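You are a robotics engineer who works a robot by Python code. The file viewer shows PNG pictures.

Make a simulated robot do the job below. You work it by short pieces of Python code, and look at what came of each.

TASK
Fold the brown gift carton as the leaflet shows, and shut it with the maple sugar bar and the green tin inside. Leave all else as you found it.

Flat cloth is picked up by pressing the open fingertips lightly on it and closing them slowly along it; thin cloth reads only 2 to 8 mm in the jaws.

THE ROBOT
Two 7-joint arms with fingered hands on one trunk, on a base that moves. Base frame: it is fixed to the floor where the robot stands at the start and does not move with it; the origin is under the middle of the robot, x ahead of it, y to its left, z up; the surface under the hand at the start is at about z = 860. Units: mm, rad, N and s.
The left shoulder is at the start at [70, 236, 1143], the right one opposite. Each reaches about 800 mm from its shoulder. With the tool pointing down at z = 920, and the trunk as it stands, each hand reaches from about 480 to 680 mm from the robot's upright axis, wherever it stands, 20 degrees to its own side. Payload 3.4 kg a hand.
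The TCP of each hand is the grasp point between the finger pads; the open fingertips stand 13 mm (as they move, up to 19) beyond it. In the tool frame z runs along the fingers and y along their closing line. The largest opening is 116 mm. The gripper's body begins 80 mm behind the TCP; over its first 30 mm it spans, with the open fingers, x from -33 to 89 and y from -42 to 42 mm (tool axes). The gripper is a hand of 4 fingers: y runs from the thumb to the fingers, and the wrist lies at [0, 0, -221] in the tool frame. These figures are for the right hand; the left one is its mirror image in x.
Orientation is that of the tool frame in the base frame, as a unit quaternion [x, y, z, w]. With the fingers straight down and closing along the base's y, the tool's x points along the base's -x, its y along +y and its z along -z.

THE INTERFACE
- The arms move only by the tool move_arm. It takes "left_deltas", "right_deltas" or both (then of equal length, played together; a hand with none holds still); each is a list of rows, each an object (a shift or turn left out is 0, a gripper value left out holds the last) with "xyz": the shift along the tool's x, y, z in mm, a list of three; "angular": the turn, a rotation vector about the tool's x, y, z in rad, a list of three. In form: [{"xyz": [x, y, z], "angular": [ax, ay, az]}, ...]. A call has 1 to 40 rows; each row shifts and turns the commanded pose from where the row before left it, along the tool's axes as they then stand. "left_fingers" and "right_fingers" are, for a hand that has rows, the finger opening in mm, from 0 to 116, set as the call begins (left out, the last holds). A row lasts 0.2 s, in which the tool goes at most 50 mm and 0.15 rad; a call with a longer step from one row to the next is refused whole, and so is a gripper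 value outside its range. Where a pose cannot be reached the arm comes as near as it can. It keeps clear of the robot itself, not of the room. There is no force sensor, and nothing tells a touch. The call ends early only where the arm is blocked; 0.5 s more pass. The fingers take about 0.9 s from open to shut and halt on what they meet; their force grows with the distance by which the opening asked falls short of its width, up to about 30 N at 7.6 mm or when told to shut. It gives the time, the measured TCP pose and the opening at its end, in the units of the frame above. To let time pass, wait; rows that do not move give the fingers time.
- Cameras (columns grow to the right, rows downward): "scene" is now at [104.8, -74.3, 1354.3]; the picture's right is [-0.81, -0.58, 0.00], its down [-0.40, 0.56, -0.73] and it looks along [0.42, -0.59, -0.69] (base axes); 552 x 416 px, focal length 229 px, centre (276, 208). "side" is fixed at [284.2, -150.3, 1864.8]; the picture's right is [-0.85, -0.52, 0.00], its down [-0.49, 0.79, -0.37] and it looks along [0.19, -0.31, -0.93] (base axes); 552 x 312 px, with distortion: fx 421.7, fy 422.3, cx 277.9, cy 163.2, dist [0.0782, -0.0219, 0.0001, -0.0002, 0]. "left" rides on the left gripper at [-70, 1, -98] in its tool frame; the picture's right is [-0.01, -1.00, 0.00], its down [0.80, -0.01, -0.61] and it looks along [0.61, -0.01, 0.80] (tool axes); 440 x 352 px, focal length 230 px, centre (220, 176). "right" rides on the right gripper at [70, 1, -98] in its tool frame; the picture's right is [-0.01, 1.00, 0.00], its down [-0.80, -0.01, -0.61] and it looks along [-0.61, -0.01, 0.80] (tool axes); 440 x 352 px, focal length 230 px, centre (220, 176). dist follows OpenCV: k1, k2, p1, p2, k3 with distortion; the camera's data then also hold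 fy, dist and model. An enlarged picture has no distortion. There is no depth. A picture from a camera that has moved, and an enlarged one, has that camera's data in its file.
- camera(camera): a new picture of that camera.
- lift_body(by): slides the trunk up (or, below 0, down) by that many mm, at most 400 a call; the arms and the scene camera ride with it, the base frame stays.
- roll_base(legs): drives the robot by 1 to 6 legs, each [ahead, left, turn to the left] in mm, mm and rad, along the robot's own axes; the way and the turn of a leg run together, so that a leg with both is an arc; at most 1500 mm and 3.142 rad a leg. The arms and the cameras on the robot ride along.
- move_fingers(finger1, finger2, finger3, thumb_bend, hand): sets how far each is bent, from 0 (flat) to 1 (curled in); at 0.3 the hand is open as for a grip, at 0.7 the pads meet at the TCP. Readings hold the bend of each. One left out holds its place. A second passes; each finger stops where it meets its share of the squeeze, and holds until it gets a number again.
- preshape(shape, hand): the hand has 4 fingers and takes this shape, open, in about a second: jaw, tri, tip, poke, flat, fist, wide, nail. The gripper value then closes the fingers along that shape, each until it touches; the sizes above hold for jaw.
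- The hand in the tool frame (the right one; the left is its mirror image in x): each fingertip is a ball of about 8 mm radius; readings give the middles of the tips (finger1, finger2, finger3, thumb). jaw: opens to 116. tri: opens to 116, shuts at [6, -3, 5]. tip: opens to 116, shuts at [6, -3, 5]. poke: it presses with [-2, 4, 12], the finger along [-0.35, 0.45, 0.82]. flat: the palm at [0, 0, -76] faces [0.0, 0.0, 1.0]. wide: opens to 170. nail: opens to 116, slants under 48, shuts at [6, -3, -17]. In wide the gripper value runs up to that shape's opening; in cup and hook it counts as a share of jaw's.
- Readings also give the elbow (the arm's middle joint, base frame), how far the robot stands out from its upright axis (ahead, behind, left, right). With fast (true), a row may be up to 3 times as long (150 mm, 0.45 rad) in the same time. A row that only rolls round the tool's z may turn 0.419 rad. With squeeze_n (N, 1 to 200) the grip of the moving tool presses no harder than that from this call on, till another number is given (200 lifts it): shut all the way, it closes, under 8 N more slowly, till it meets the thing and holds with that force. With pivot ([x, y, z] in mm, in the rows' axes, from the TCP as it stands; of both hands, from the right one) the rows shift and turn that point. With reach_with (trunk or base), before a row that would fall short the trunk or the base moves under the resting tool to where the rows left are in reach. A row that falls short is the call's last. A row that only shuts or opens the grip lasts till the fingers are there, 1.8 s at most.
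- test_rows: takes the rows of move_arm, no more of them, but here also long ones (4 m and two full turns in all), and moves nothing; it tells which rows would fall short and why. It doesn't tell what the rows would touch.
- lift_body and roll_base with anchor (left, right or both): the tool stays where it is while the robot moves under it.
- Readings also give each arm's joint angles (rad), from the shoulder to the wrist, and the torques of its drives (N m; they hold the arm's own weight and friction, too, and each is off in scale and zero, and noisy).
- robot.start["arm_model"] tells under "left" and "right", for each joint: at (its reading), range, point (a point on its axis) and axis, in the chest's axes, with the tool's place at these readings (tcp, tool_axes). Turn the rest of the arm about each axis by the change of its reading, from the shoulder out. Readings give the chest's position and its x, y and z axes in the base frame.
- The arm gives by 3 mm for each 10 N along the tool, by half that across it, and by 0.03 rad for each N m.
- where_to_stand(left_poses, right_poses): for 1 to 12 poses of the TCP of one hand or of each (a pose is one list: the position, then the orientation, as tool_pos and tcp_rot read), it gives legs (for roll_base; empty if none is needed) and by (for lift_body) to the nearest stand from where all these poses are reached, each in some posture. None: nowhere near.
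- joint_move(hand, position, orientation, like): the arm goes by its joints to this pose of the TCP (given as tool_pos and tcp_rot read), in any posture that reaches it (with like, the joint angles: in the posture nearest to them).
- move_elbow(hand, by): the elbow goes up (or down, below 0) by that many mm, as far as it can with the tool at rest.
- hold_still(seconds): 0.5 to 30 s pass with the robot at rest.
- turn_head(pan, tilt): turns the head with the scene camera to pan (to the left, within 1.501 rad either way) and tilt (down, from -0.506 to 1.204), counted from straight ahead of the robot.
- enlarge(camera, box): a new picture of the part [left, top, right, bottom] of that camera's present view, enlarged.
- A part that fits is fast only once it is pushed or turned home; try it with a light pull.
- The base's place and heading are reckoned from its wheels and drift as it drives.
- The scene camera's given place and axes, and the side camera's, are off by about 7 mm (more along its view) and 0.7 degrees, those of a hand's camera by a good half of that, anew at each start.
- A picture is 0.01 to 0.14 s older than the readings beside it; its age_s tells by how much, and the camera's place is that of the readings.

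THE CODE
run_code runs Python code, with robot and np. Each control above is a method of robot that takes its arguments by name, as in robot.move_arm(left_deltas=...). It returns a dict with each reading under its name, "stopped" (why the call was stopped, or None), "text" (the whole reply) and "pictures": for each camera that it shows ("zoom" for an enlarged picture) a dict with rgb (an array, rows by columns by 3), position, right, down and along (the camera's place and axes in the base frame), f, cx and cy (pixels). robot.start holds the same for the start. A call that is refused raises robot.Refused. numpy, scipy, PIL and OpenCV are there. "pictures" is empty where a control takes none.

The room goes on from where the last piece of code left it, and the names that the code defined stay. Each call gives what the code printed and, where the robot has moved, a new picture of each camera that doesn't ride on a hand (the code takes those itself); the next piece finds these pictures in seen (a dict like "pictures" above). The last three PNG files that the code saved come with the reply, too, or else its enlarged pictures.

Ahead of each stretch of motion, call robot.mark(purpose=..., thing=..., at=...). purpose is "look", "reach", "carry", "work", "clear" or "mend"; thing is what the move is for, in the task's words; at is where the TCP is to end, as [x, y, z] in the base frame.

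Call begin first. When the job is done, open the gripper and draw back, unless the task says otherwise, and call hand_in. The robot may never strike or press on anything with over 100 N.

Request:
begin()

```text
The code runs in /workdir/runs/start0.
t: 0.0
left_tool_pos: [404.1, -74.5, 1039.1]
left_tcp_rot: [0.0, 1.0, 0.001, -0.001]
left_width: 115.9
left_shape: jaw
left_bend: [0.3, 0.3, 0.3, 0.3]
left_fingertips: [[-19.4, 66.9, 5.5], [18.7, 66.7, 4.9], [19.3, -66.3, 4.9], [-19.3, -66.4, 5.5]]
left_joint angles: [1.768, 0.04, -1.417, 1.459, -1.391, 1.749, -0.12]
left_joint torques: [8.91, 0.57, 9.61, -1.19, 0.17, 0.0, -0.08]
left_elbow: [337.0, 216.1, 1203.2]
right_tool_pos: [358.7, -409.3, 1074.9]
right_tcp_rot: [-0.001, 1.0, 0.001, 0.0]
right_width: 115.8
right_shape: jaw
right_bend: [0.3, 0.3, 0.3, 0.3]
right_fingertips: [[19.0, 65.9, 4.7], [-19.6, 65.3, 5.2], [-18.9, -66.1, 4.4], [19.7, -65.6, 4.9]]
right_joint angles: [0.304, 1.913, -0.002, 1.97, -1.143, 1.721, 1.95]
right_joint torques: [4.75, 8.02, 5.46, -2.54, -0.06, 0.09, -0.06]
right_elbow: [67.8, -494.0, 1240.3]
trunk travel left (down, up): [-650.0, 290.0]
robot x, y, heading: [-0.1, 1.2, 0.002]
stands out: [500.0, 263.0, 291.0, 567.0]
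chest position: [1.8, -2.7, 1143.9]
chest axes: [[1.0, 0.0, -0.0022], [0.0, 1.0, 0.0018], [0.0022, -0.0018, 1.0]]
head pan, tilt: [-0.946, 0.756]
at 0 s; pictures: scene, side
```

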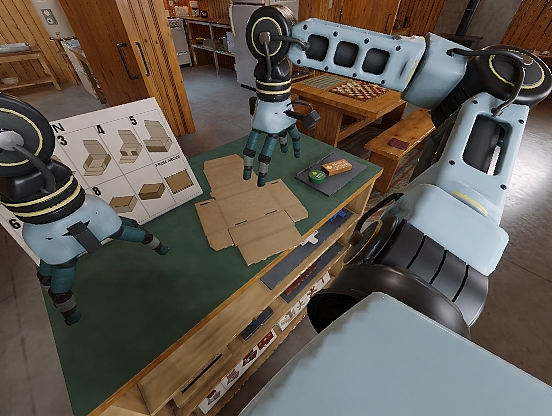

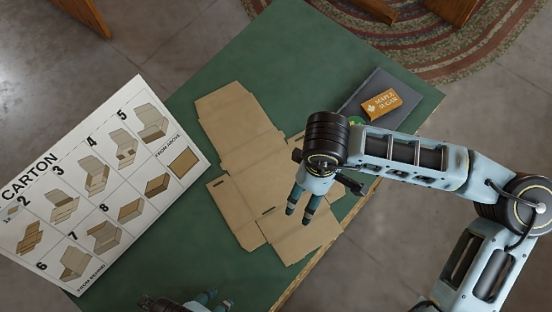

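```python
from PIL import Image
import cv2, json
print(robot.start.keys())
print(robot.start['arm_model'])
def save(p,name,scale=1):
    im=Image.fromarray(p['rgb'])
    if scale!=1: im=im.resize((int(im.width*scale),int(im.height*scale)),Image.LANCZOS)
    im.save(name)
r=robot.enlarge(camera='side',box=[0,60,220,310]); z=r['pictures']['zoom']; print(z['rgb'].shape, r['text']); save(z,'a.png',2)
r=robot.enlarge(camera='side',box=[180,60,380,280]); z=r['pictures']['zoom']; save(z,'b.png',2)
r=robot.enlarge(camera='scene',box=[180,140,380,280]); z=r['pictures']['zoom']; save(z,'c.png',2)
```

```text
dict_keys(['stopped', 'text', 't', 'left_tool_pos', 'left_tcp_rot', 'left_width', 'left_shape', 'left_bend', 'left_fingertips', 'left_joint angles', 'left_joint torques', 'left_elbow', 'right_tool_pos', 'right_tcp_rot', 'right_width', 'right_shape', 'right_bend', 'right_fingertips', 'right_joint angles', 'right_joint torques', 'right_elbow', 'trunk travel left (down, up)', 'robot x, y, heading', 'stands out', 'chest position', 'chest axes', 'head pan, tilt', 'pictures', 'arm_model'])
{'left': {'at': [1.76837, 0.04067, -1.41703, 1.45962, -1.3905, 1.74952, -0.12078], 'range': [[-1.15192, 2.96706], [-0.40143, 2.56563], [-2.56563, 2.56563], [0.03491, 2.51327], [-2.86234, 2.86234], [-2.00713, 2.00713], [-3.00197, 3.00197]], 'point': [[67.5, 171.2, -0.1], [67.5, 238.1, -0.2], [147.8, 241.5, 16.1], [335.6, 221.1, 58.6], [374.9, 130.5, 81.3], [399.1, -71.0, 118.7], [399.3, -71.1, 63.7]], 'axis': [[0.0, -1.0, 0.0018], [-0.1985, 0.0017, 0.9801], [-0.9793, -0.0411, -0.1983], [0.2023, -0.1547, -0.967], [-0.1176, 0.9764, -0.1808], [0.9927, 0.1202, 0.0031], [-0.0034, 0.0027, 1.0]], 'slides': [False, False, False, False, False, False, False], 'tcp': [399.9, -71.6, -102.8], 'tool_axes': [[-1.0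, 0.0003, -0.0034], [0.0003, 1.0, -0.0027], [0.0034, -0.0027, -1.0]]}, 'right': {'at': [0.30439, 1.91358, -0.00122, 1.97048, -1.14267, 1.72072, 1.94918], 'range': [[-1.15192, 2.96706], [-0.40143, 2.56563], [-2.56563, 2.56563], [0.03491, 2.51327], [-2.86234, 2.86234], [-2.00713, 2.00713], [-3.00197, 3.00197]], 'point': [[67.5, -167.2, 0.5], [67.5, -234.1, 0.7], [59.1, -311.3, 27.1], [67.1, -491.5, 97.4], [164.2, -480.8, 124.0], [353.6, -405.2, 155.3], [353.8, -405.3, 100.3]], 'axis': [[0.0, -1.0, 0.0018], [-0.9534, -0.0005, -0.3018], [-0.1014, -0.9413, 0.322], [-0.2832, 0.3376, 0.8977], [0.918, 0.3663, 0.1518], [-0.3701, 0.929, -0.0037], [0.0037, -0.0025, -1.0]], 'slides': [False, False, False, False, False, False, False], 'tcp': [354.5, -405.7, -66.1], 'tool_axes': [[-1.0, -0.0008, -0.0037], [-0.0008, 1.0, -0.0025], [0.0037, -0.0025, -1.0]]}}
(315, 552, 3) 1.27 times; it has an f, cx and cy of its own
at 0 s; pictures: a.png, b.png, c.png
```

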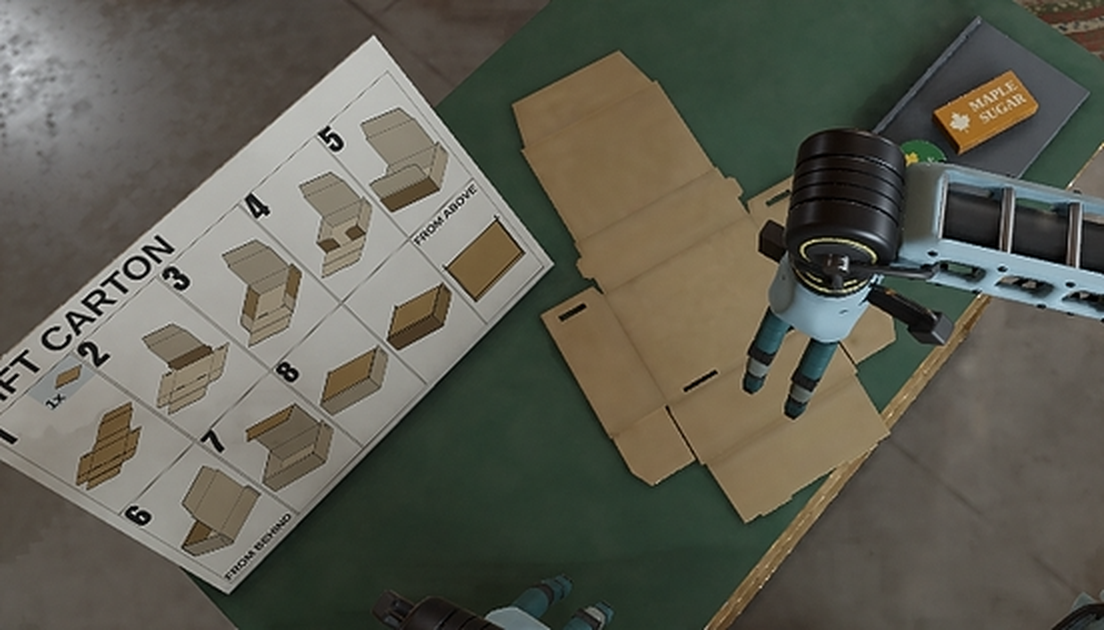

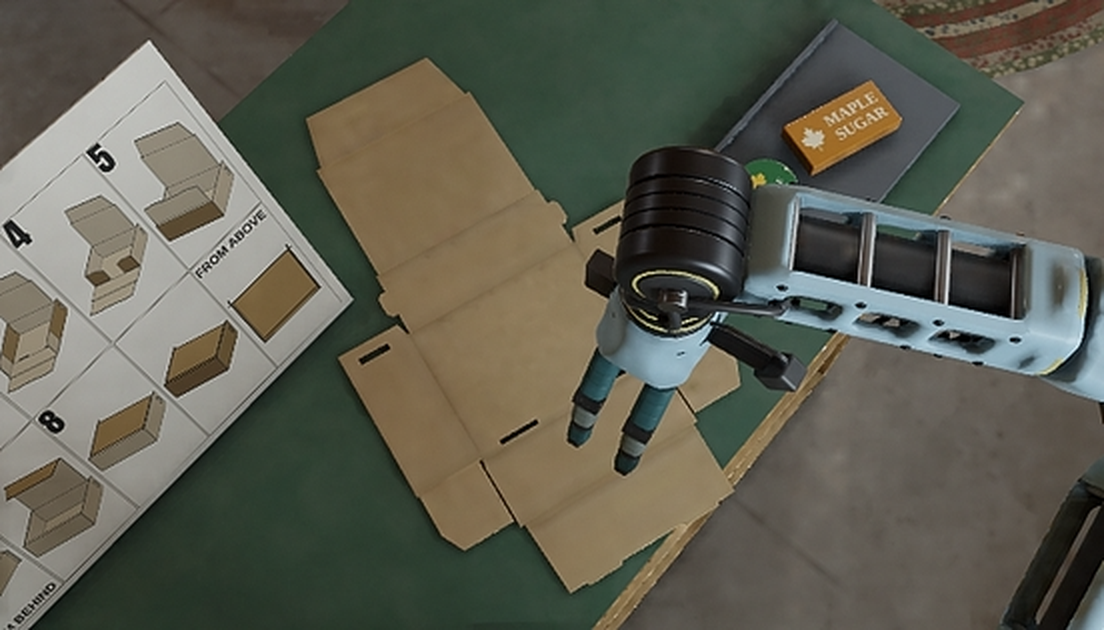

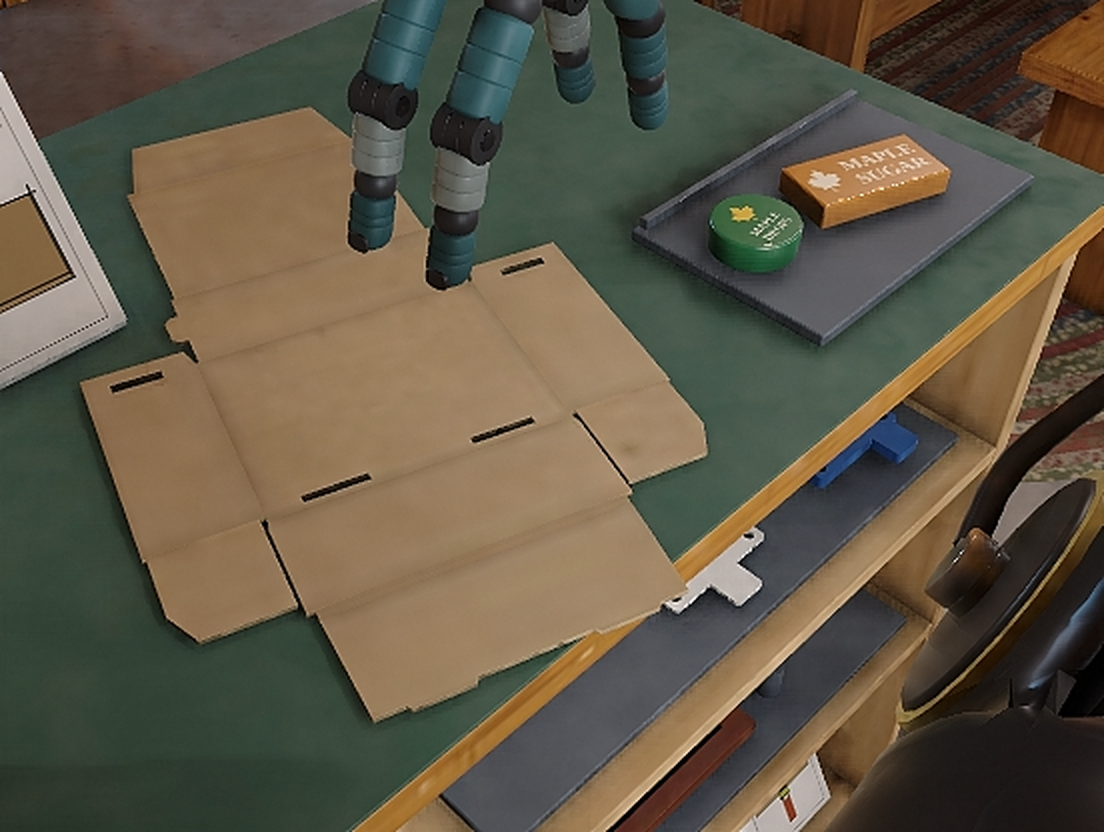

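```python
def zoom(cam,box):
    r=robot.enlarge(camera=cam,box=box); return r['pictures']['zoom']
def rot_save(z,name,ang,scale=2):
    im=Image.fromarray(z['rgb']); im=im.resize((int(im.width*scale),int(im.height*scale)),Image.LANCZOS).rotate(ang,Image.BICUBIC,expand=True); im.save(name)
rot_save(zoom('side',[0,175,92,262]),'a.png',-36)
rot_save(zoom('side',[70,100,175,175]),'b.png',-36)
rot_save(zoom('side',[45,205,150,290]),'c.png',-36)
```

```text
at 0 s; pictures: a.png, b.png, c.png
```

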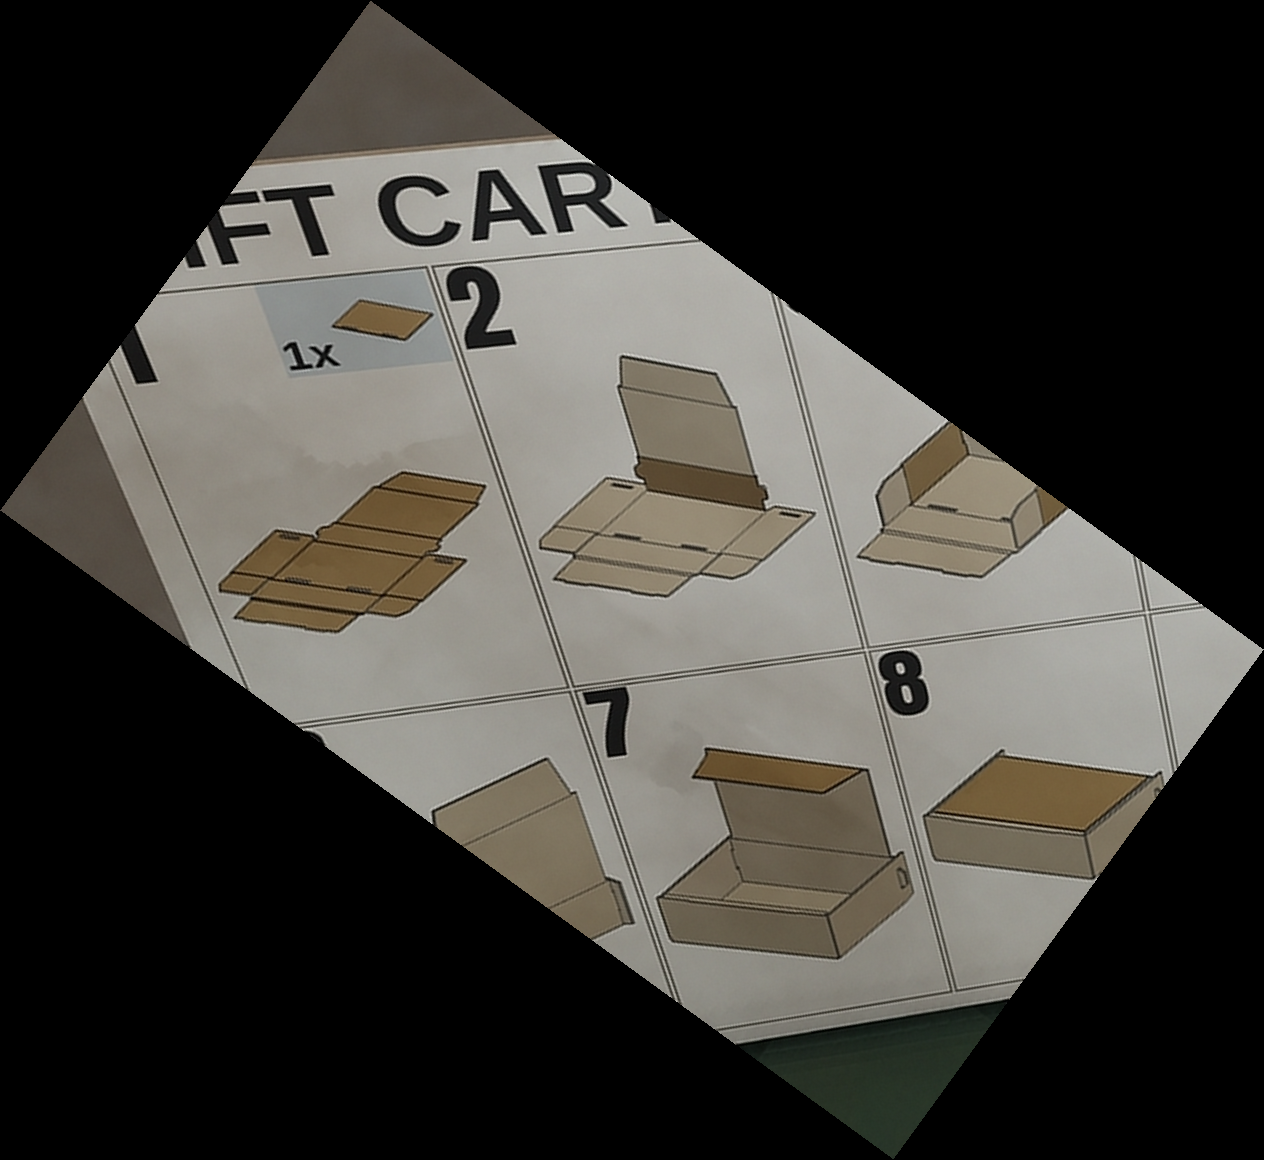

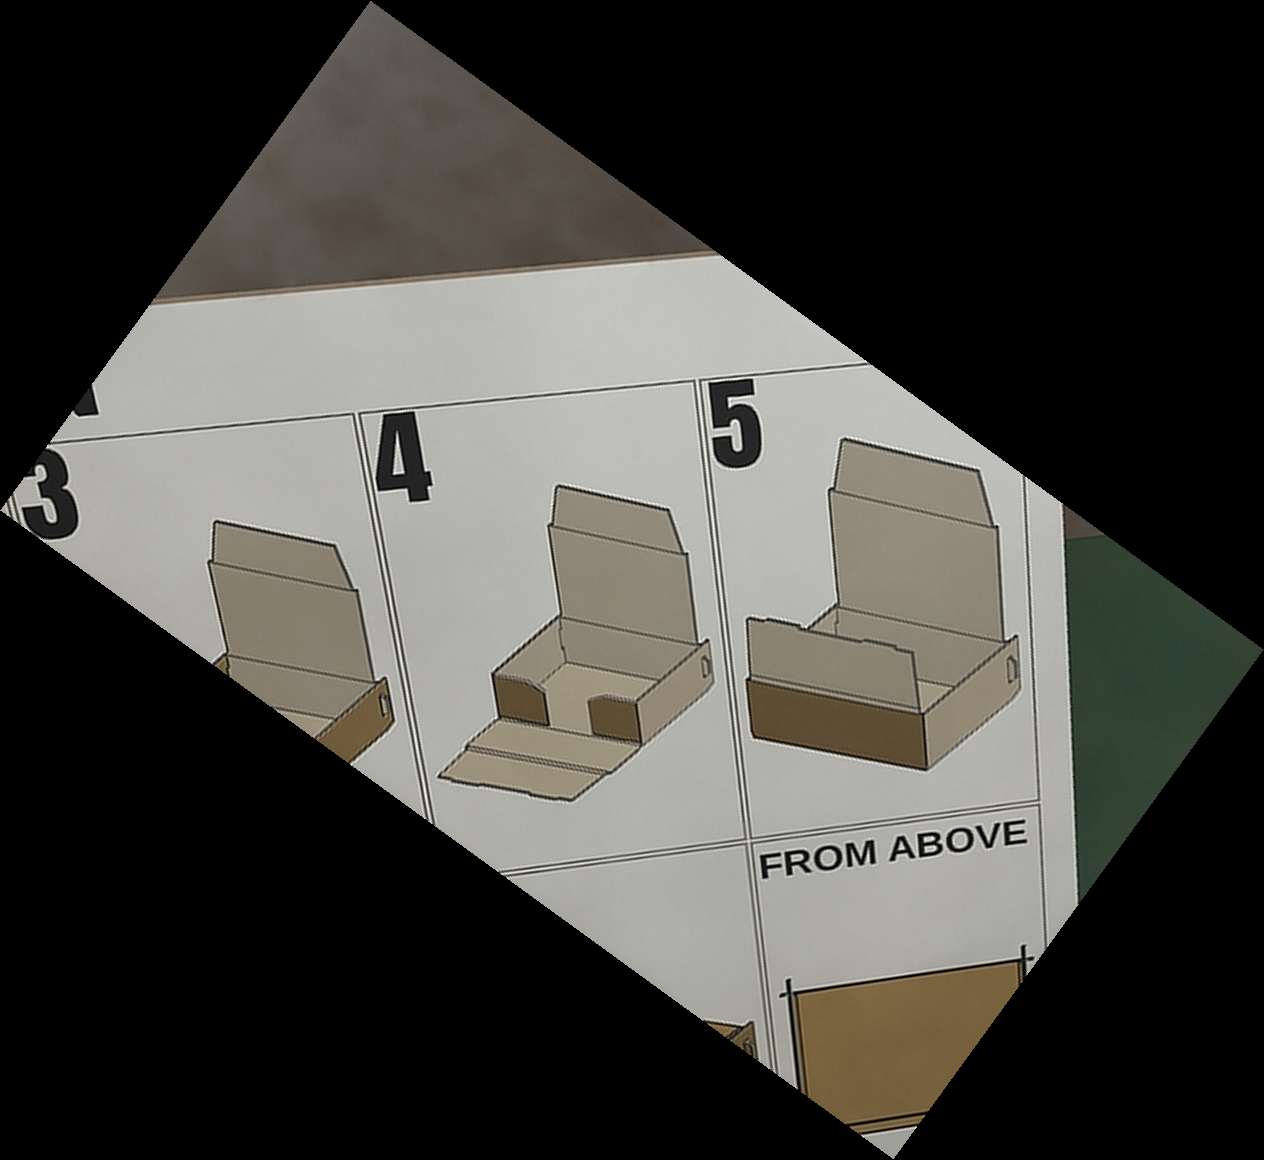

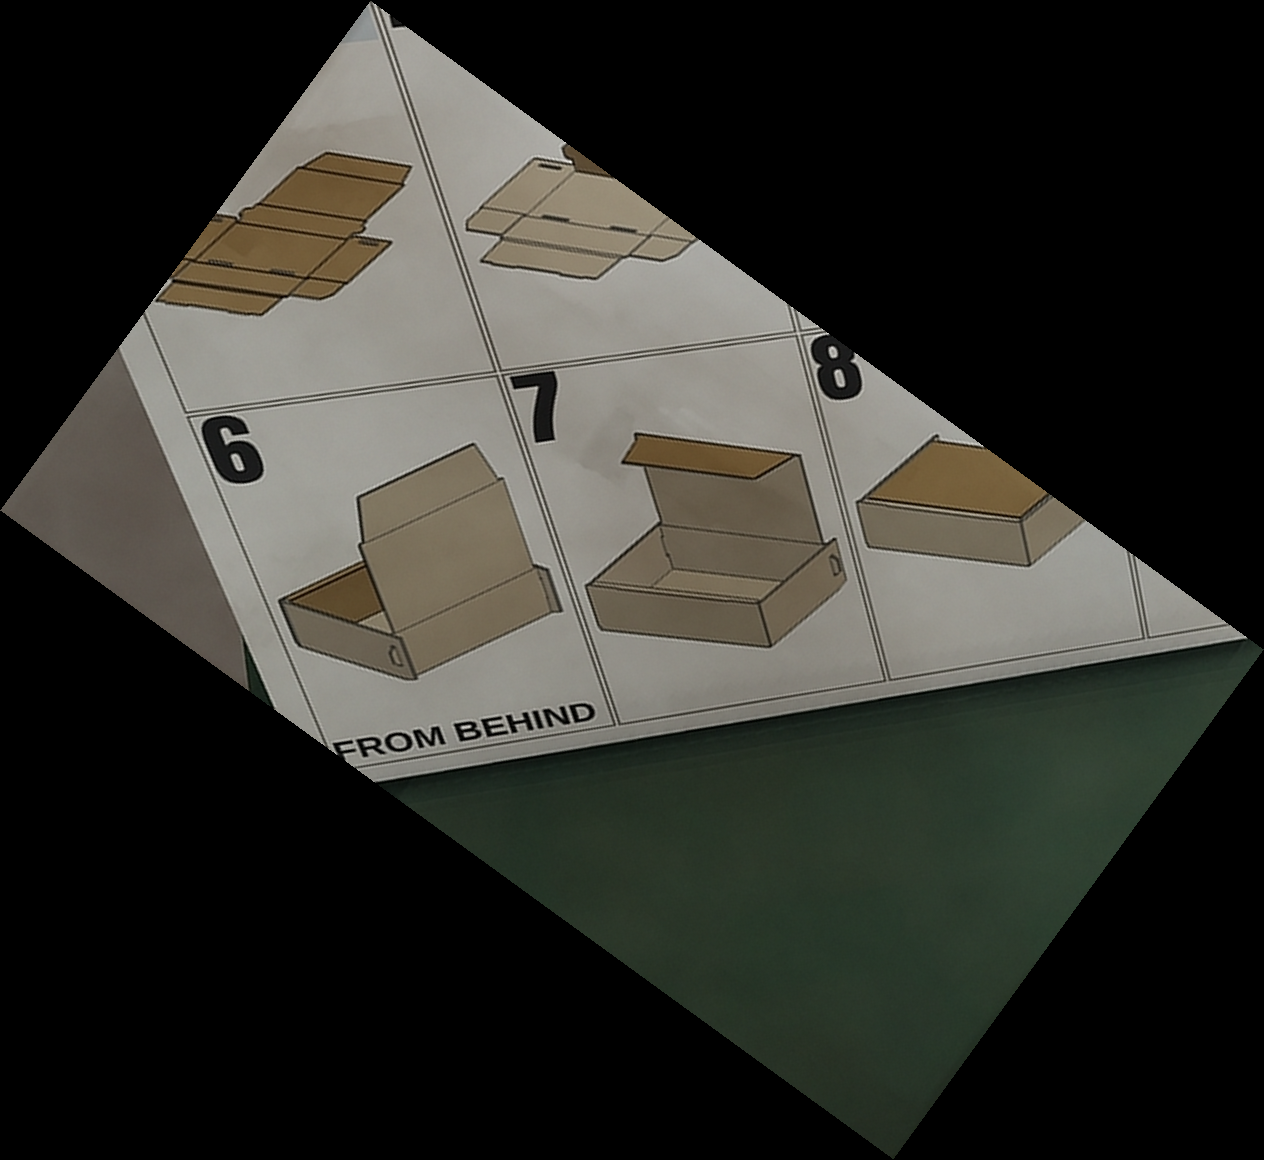

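```python
def cam_info(p):
    return {k:(np.round(v,4).tolist() if k!='rgb' else v.shape) for k,v in p.items() if not isinstance(v,str)}
for k,p in robot.start['pictures'].items(): print(k,cam_info(p))
def proj(p,X):
    X=np.asarray(X,float); d=X-np.array(p['position'])
    x=d@np.array(p['right']); y=d@np.array(p['down']); z=d@np.array(p['along'])
    x=x/z;y=y/z
    fy=p.get('fy',p['f'])
    if p.get('dist') is not None:
        k1,k2,p1,p2,k3=p['dist']; r2=x*x+y*y; s=1+k1*r2+k2*r2*r2+k3*r2**3
        x,y=x*s+2*p1*x*y+p2*(r2+2*x*x), y*s+p1*(r2+2*y*y)+2*p2*x*y
    return np.stack([p['f']*x+p['cx'],fy*y+p['cy']],-1)
def ray(p,u,v):
    x=(u-p['cx'])/p['f']; y=(v-p['cy'])/p.get('fy',p['f'])
    if p.get('dist') is not None:
        q=cv2.undistortPoints(np.array([[[x,y]]],float),np.eye(3),np.array(p['dist'],float))[0,0]; x,y=q
    d=np.array(p['along'])+x*np.array(p['right'])+y*np.array(p['down'])
    return np.array(p['position'],float),d/np.linalg.norm(d)
def onz(p,u,v,z):
    o,d=ray(p,u,v); return o+d*(z-o[2])/d[2]
def ortho(p,x0,x1,y0,y1,z,s=2,grid=50):
    # top-down: picture up=+x, left=+y
    xs=x1-(np.arange(int((x1-x0)*s))+.5)/s; ys=y1-(np.arange(int((y1-y0)*s))+.5)/s
    Y,X=np.meshgrid(ys,xs)
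    uv=proj(p,np.stack([X,Y,np.full_like(X,z)],-1)).astype(np.float32)
    im=cv2.remap(np.ascontiguousarray(p['rgb']),uv[...,0]-.5,uv[...,1]-.5,cv2.INTER_CUBIC)
    if grid:
        for x in range(int(np.ceil(x0/grid))*grid,int(x1)+1,grid):
            r=int((x1-x)*s); cv2.line(im,(0,r),(im.shape[1],r),(255,255,255),1); cv2.putText(im,str(x),(2,r-2),0,.45,(255,255,0),1)
        for y in range(int(np.ceil(y0/grid))*grid,int(y1)+1,grid):
            c=int((y1-y)*s); cv2.line(im,(c,0),(c,im.shape[0]),(255,255,255),1); cv2.putText(im,str(y),(c+2,12),0,.45,(255,255,0),1)
    return im
zs=zoom('side',[190,50,450,280]); zc=zoom('scene',[180,140,380,280])
print(cam_info(zs),cam_info(zc))
Image.fromarray(ortho(zs,200,800,-450,150,860,1.8)).save('a.png')
Image.fromarray(ortho(zc,200,800,-450,150,860,1.8)).save('b.png')
Image.fromarray(ortho(robot.start['pictures']['side'],-100,1100,-1000,400,860,.8,100)).save('c.png')
```

```text
scene {'position': [104.8, -74.3, 1354.3], 'right': [-0.8112, -0.5847, 0.0008], 'down': [-0.4027, 0.5577, -0.7258], 'along': [0.424, -0.5891, -0.6879], 'f': 228.8, 'cx': 276.0, 'cy': 208.0, 'age_s': 0.025, 'rgb': (416, 552, 3)}
right {'position': [289.5, -408.2, 1172.2], 'right': [0.0089, 1.0, 0.001], 'down': [0.7959, -0.0077, 0.6054], 'along': [0.6054, -0.0046, -0.796], 'f': 229.8, 'cx': 220.0, 'cy': 176.0, 'age_s': 0.032, 'rgb': (352, 440, 3)}
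left {'position': [474.6, -74.0, 1135.3], 'right': [0.0106, -1.0, 0.0002], 'down': [-0.7935, -0.0083, 0.6085], 'along': [-0.6085, -0.0067, -0.7936], 'f': 229.8, 'cx': 220.0, 'cy': 176.0, 'age_s': 0.04, 'rgb': (352, 440, 3)}
side {'position': [284.2, -150.3, 1864.8], 'right': [-0.8534, -0.5212, 0.0], 'down': [-0.4852, 0.7945, -0.3652], 'along': [0.1904, -0.3117, -0.9309], 'f': 421.7, 'cx': 277.9, 'cy': 163.2, 'fy': 422.3, 'dist': [0.0782, -0.0219, 0.0001, -0.0002, 0.0], 'age_s': 0.106, 'rgb': (312, 552, 3)}
{'position': [284.2, -150.3, 1864.8], 'right': [-0.8534, -0.5212, 0.0], 'down': [-0.4852, 0.7945, -0.3652], 'along': [0.1904, -0.3117, -0.9309], 'f': 581.1, 'cx': 219.1, 'cy': 154.8, 'age_s': 0.106, 'rgb': (315, 552, 3)} {'position': [104.8, -74.3, 1354.3], 'right': [-0.8112, -0.5847, 0.0008], 'down': [-0.4027, 0.5577, -0.7258], 'along': [0.424, -0.5891, -0.6879], 'f': 631.4, 'cx': 265.0, 'cy': 202.5, 'age_s': 0.025, 'rgb': (416, 552, 3)}
at 0 s; pictures: a.png, b.png, c.png
```

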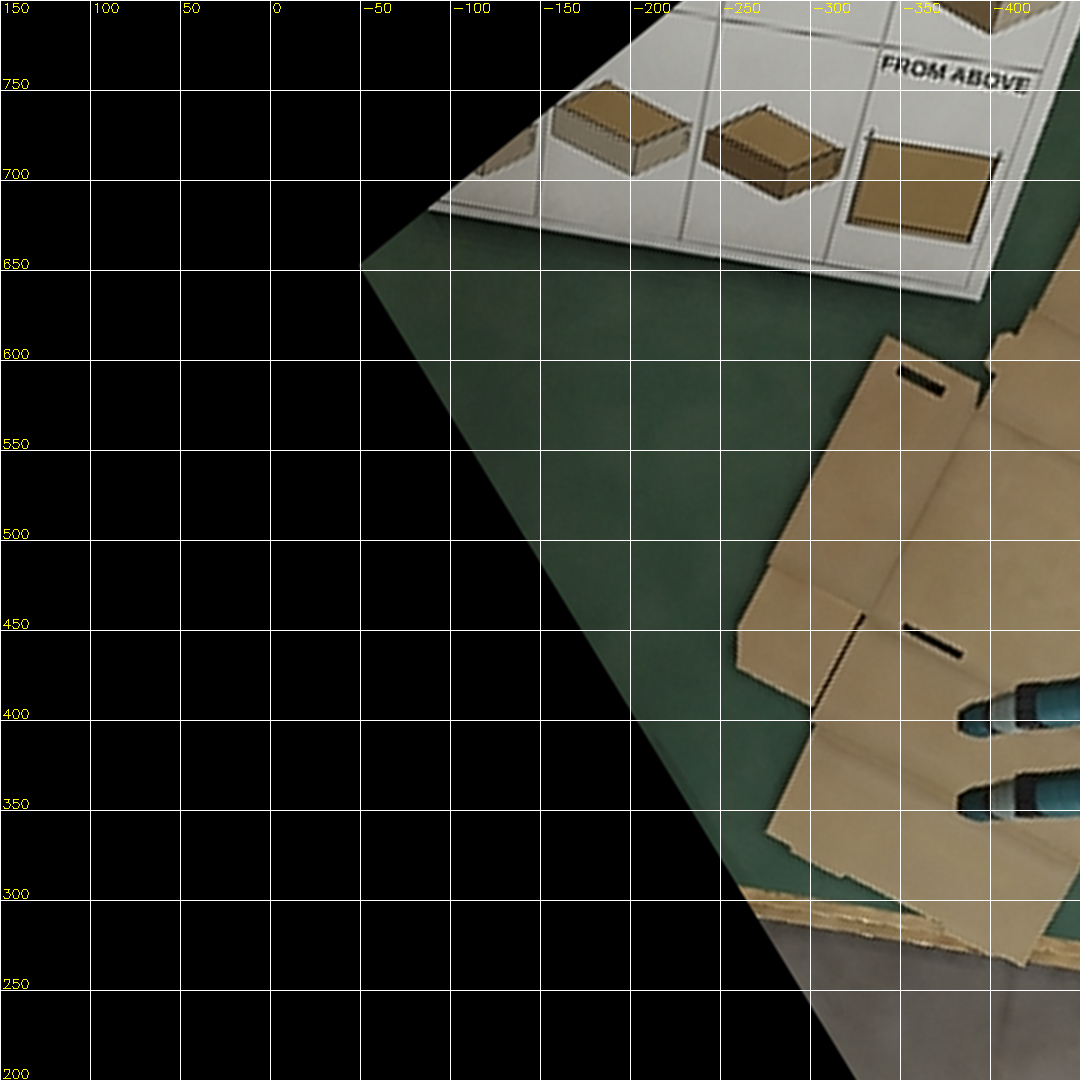

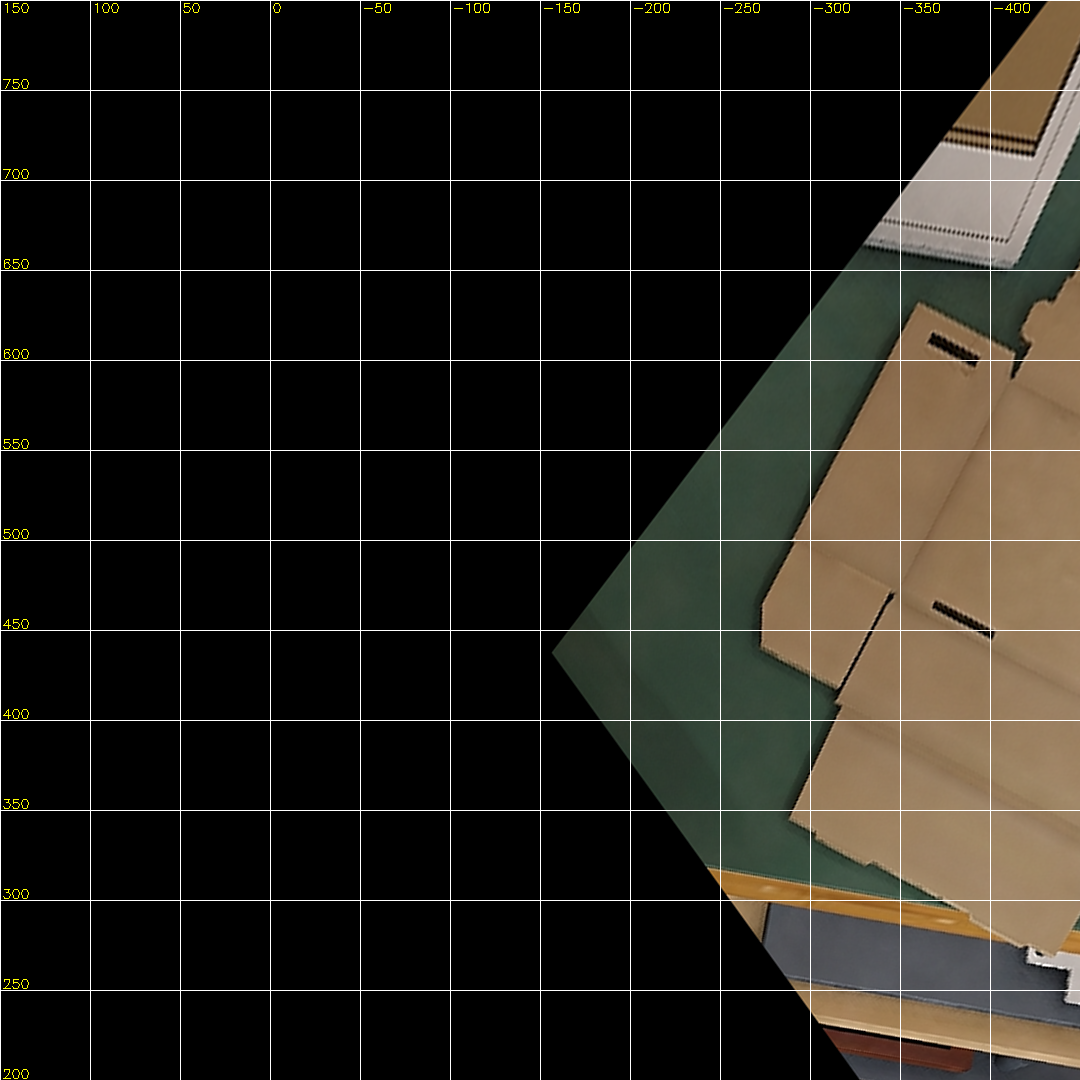

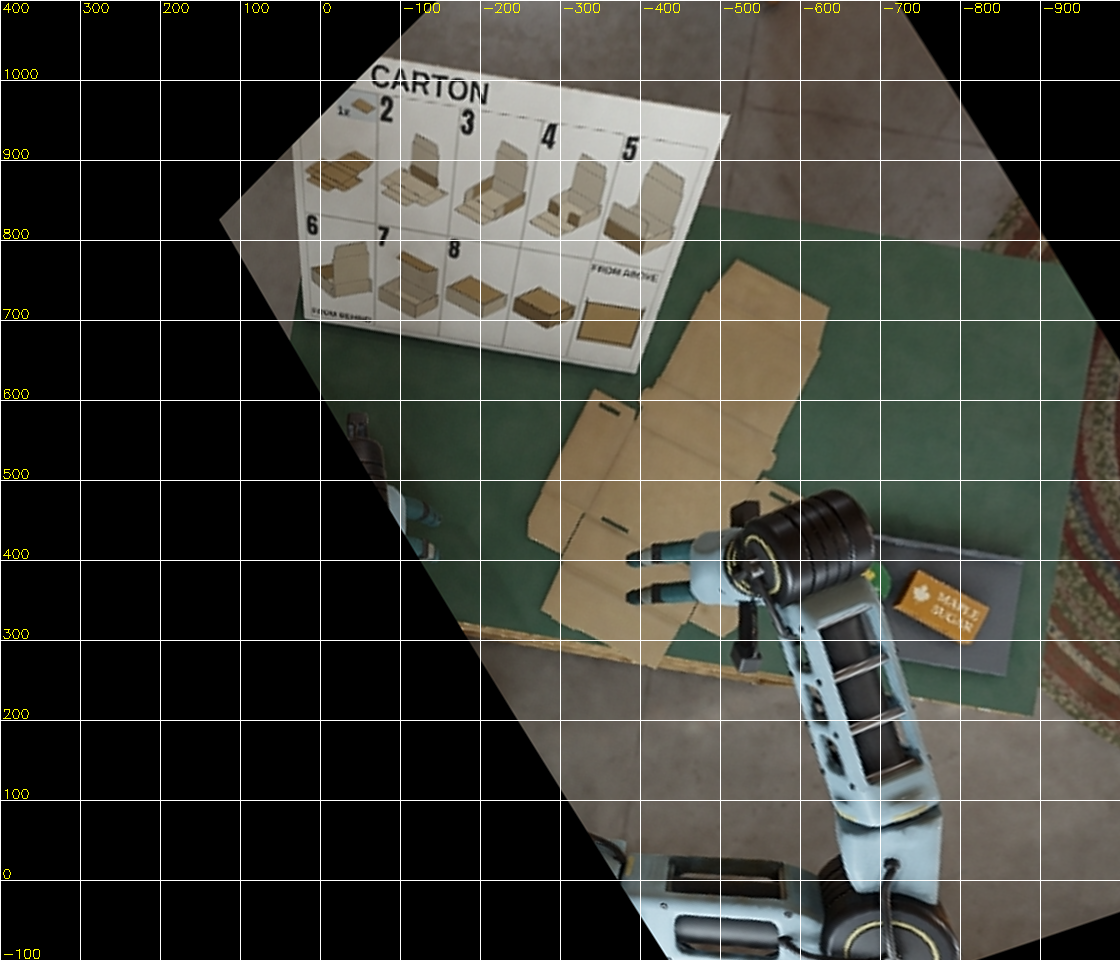

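```python
pr=robot.camera(camera='right')['pictures']['right']; pl=robot.camera(camera='left')['pictures']['left']
im=np.hstack([pl['rgb'],pr['rgb']]); Image.fromarray(im).resize((1760,704),Image.LANCZOS).save('a.png')
Image.fromarray(ortho(pr,200,850,-850,-200,860,1.6)).save('b.png')
Image.fromarray(ortho(zc,200,850,-850,-200,860,1.6)).save('c.png')
```

```text
at 0 s; pictures: a.png, b.png, c.png
```

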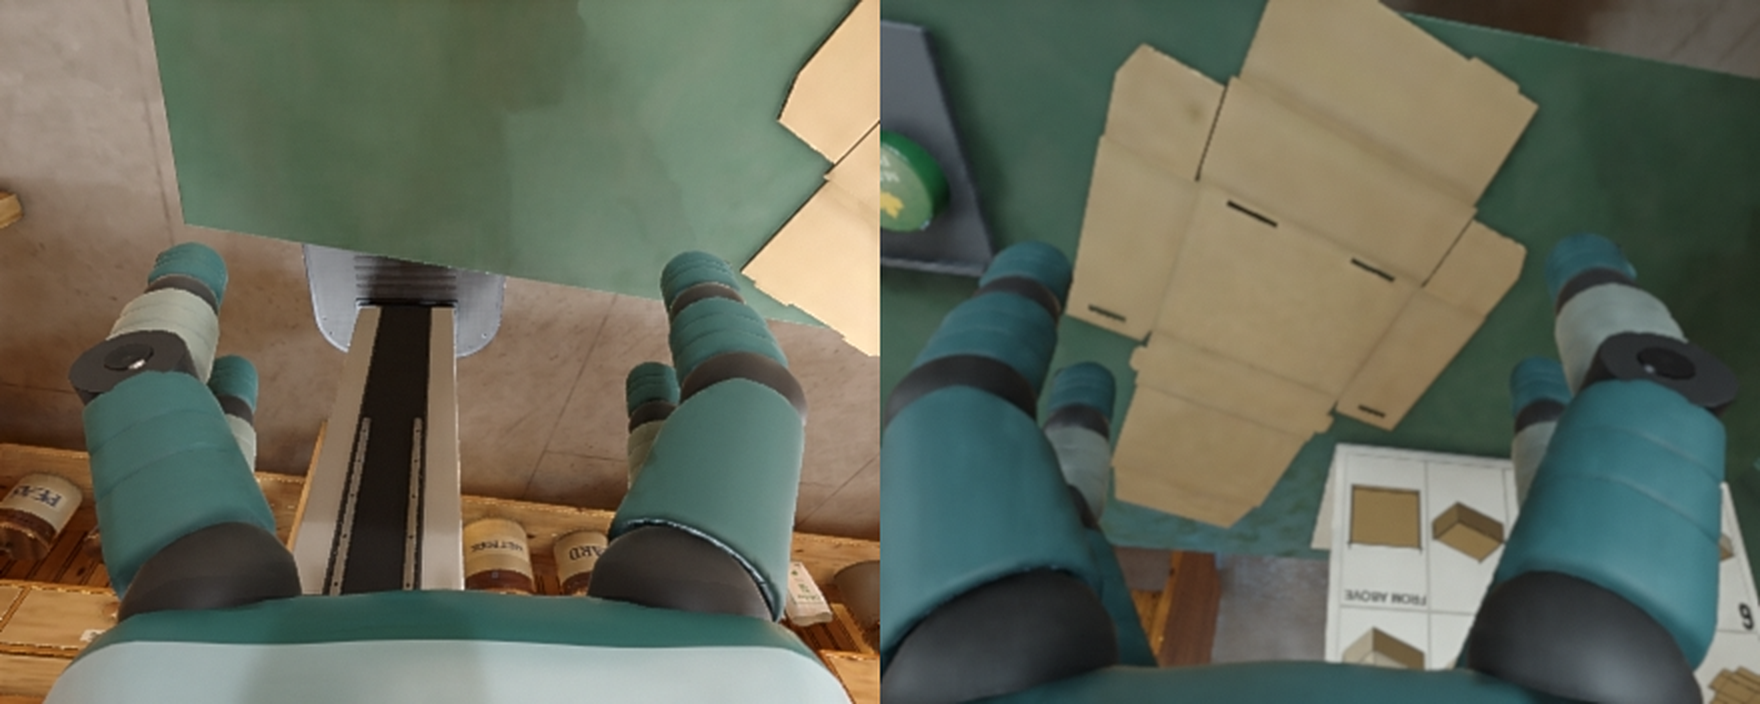

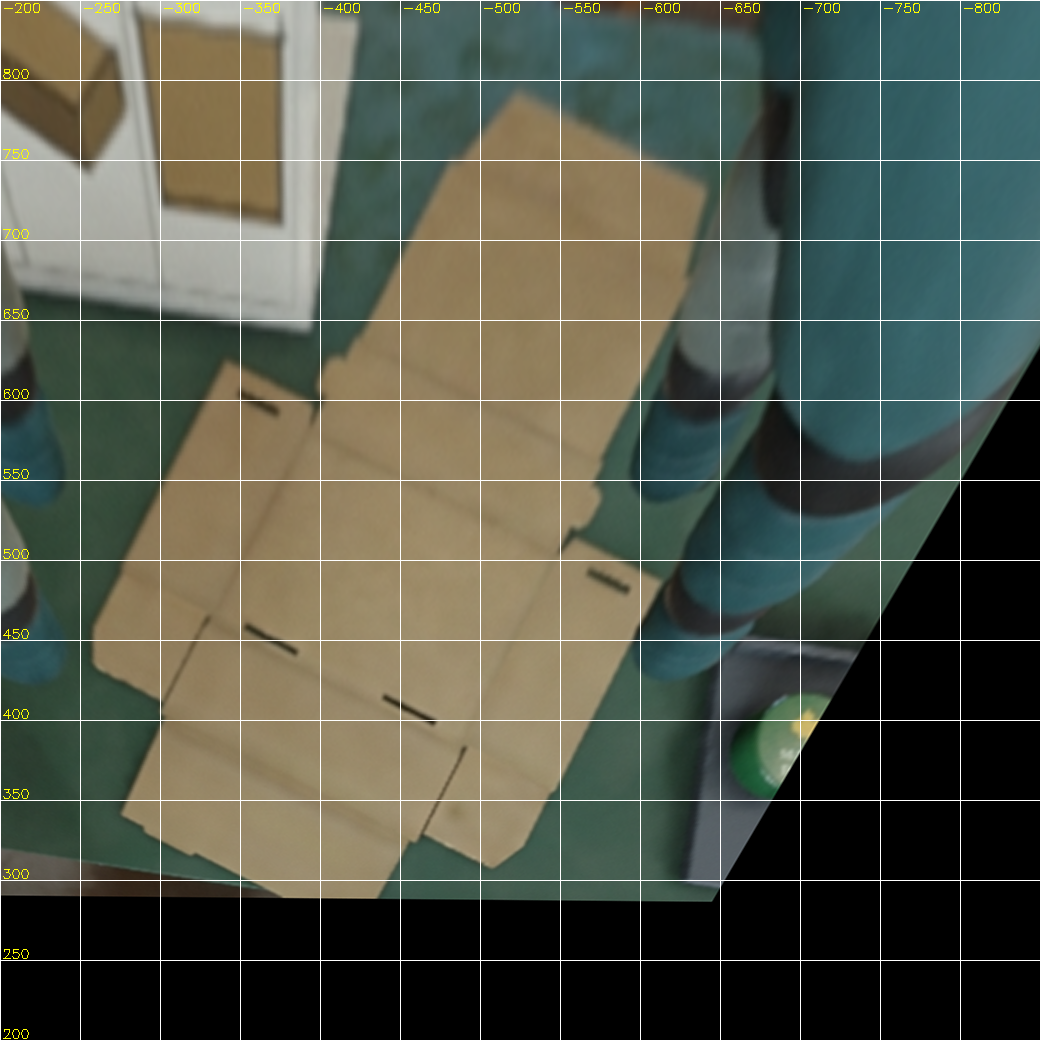

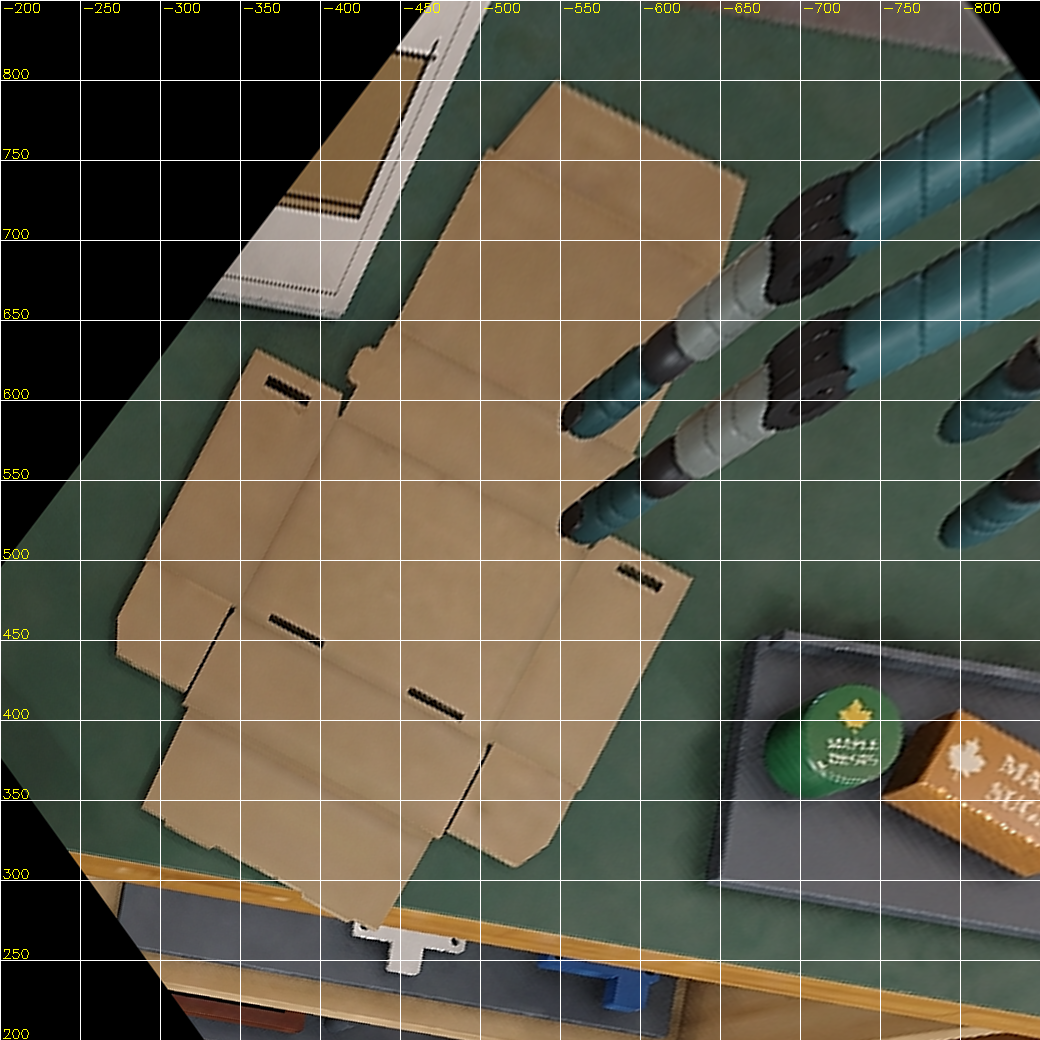

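```python
def orthoF(p,O,ang,u0,u1,v0,v1,z,s=3,grid=20,col=(255,255,255)):
    # frame: u = to carton's right, v = toward the back (lid). ang = heading of v
    ev=np.array([np.cos(ang),np.sin(ang),0]); eu=np.array([np.sin(ang),-np.cos(ang),0])
    us=u0+(np.arange(int((u1-u0)*s))+.5)/s; vs=v1-(np.arange(int((v1-v0)*s))+.5)/s
    U,V=np.meshgrid(us,vs)
    X=np.array([O[0],O[1],z])+U[...,None]*eu+V[...,None]*ev
    uv=proj(p,X).astype(np.float32)
    im=cv2.remap(np.ascontiguousarray(p['rgb']),uv[...,0]-.5,uv[...,1]-.5,cv2.INTER_CUBIC)
    if grid:
        ov=im.copy()
        for v in range(int(np.ceil(v0/grid))*grid,int(v1)+1,grid):
            r=int((v1-v)*s); cv2.line(ov,(0,r),(im.shape[1],r),col,1); cv2.putText(im,str(v),(2,r-2),0,.4,(255,255,0),1);cv2.putText(ov,str(v),(2,r-2),0,.4,(255,255,0),1)
        for u in range(int(np.ceil(u0/grid))*grid,int(u1)+1,grid):
            c=int((u-u0)*s); cv2.line(ov,(c,0),(c,im.shape[0]),col,1); cv2.putText(im,str(u),(c+2,12),0,.4,(255,255,0),1);cv2.putText(ov,str(u),(c+2,12),0,.4,(255,255,0),1)
        im=cv2.addWeighted(im,.7,ov,.3,0)
    return im
zc1=zoom('scene',[190,150,310,270])
zs1=zoom('side',[190,75,350,275])
zr=zoom('right',[80,0,340,270])
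ang=np.radians(-27)
Image.fromarray(orthoF(zc1,(485,-455),ang,-170,170,-220,330,868,2.6)).save('a.png')
Image.fromarray(orthoF(zs1,(480,-440),ang,-170,170,-220,330,868,2.6)).save('b.png')
Image.fromarray(orthoF(zr,(480,-440),ang,-170,170,-220,330,868,2.6)).save('c.png')
```

```text
at 0 s; pictures: a.png, b.png, c.png
```

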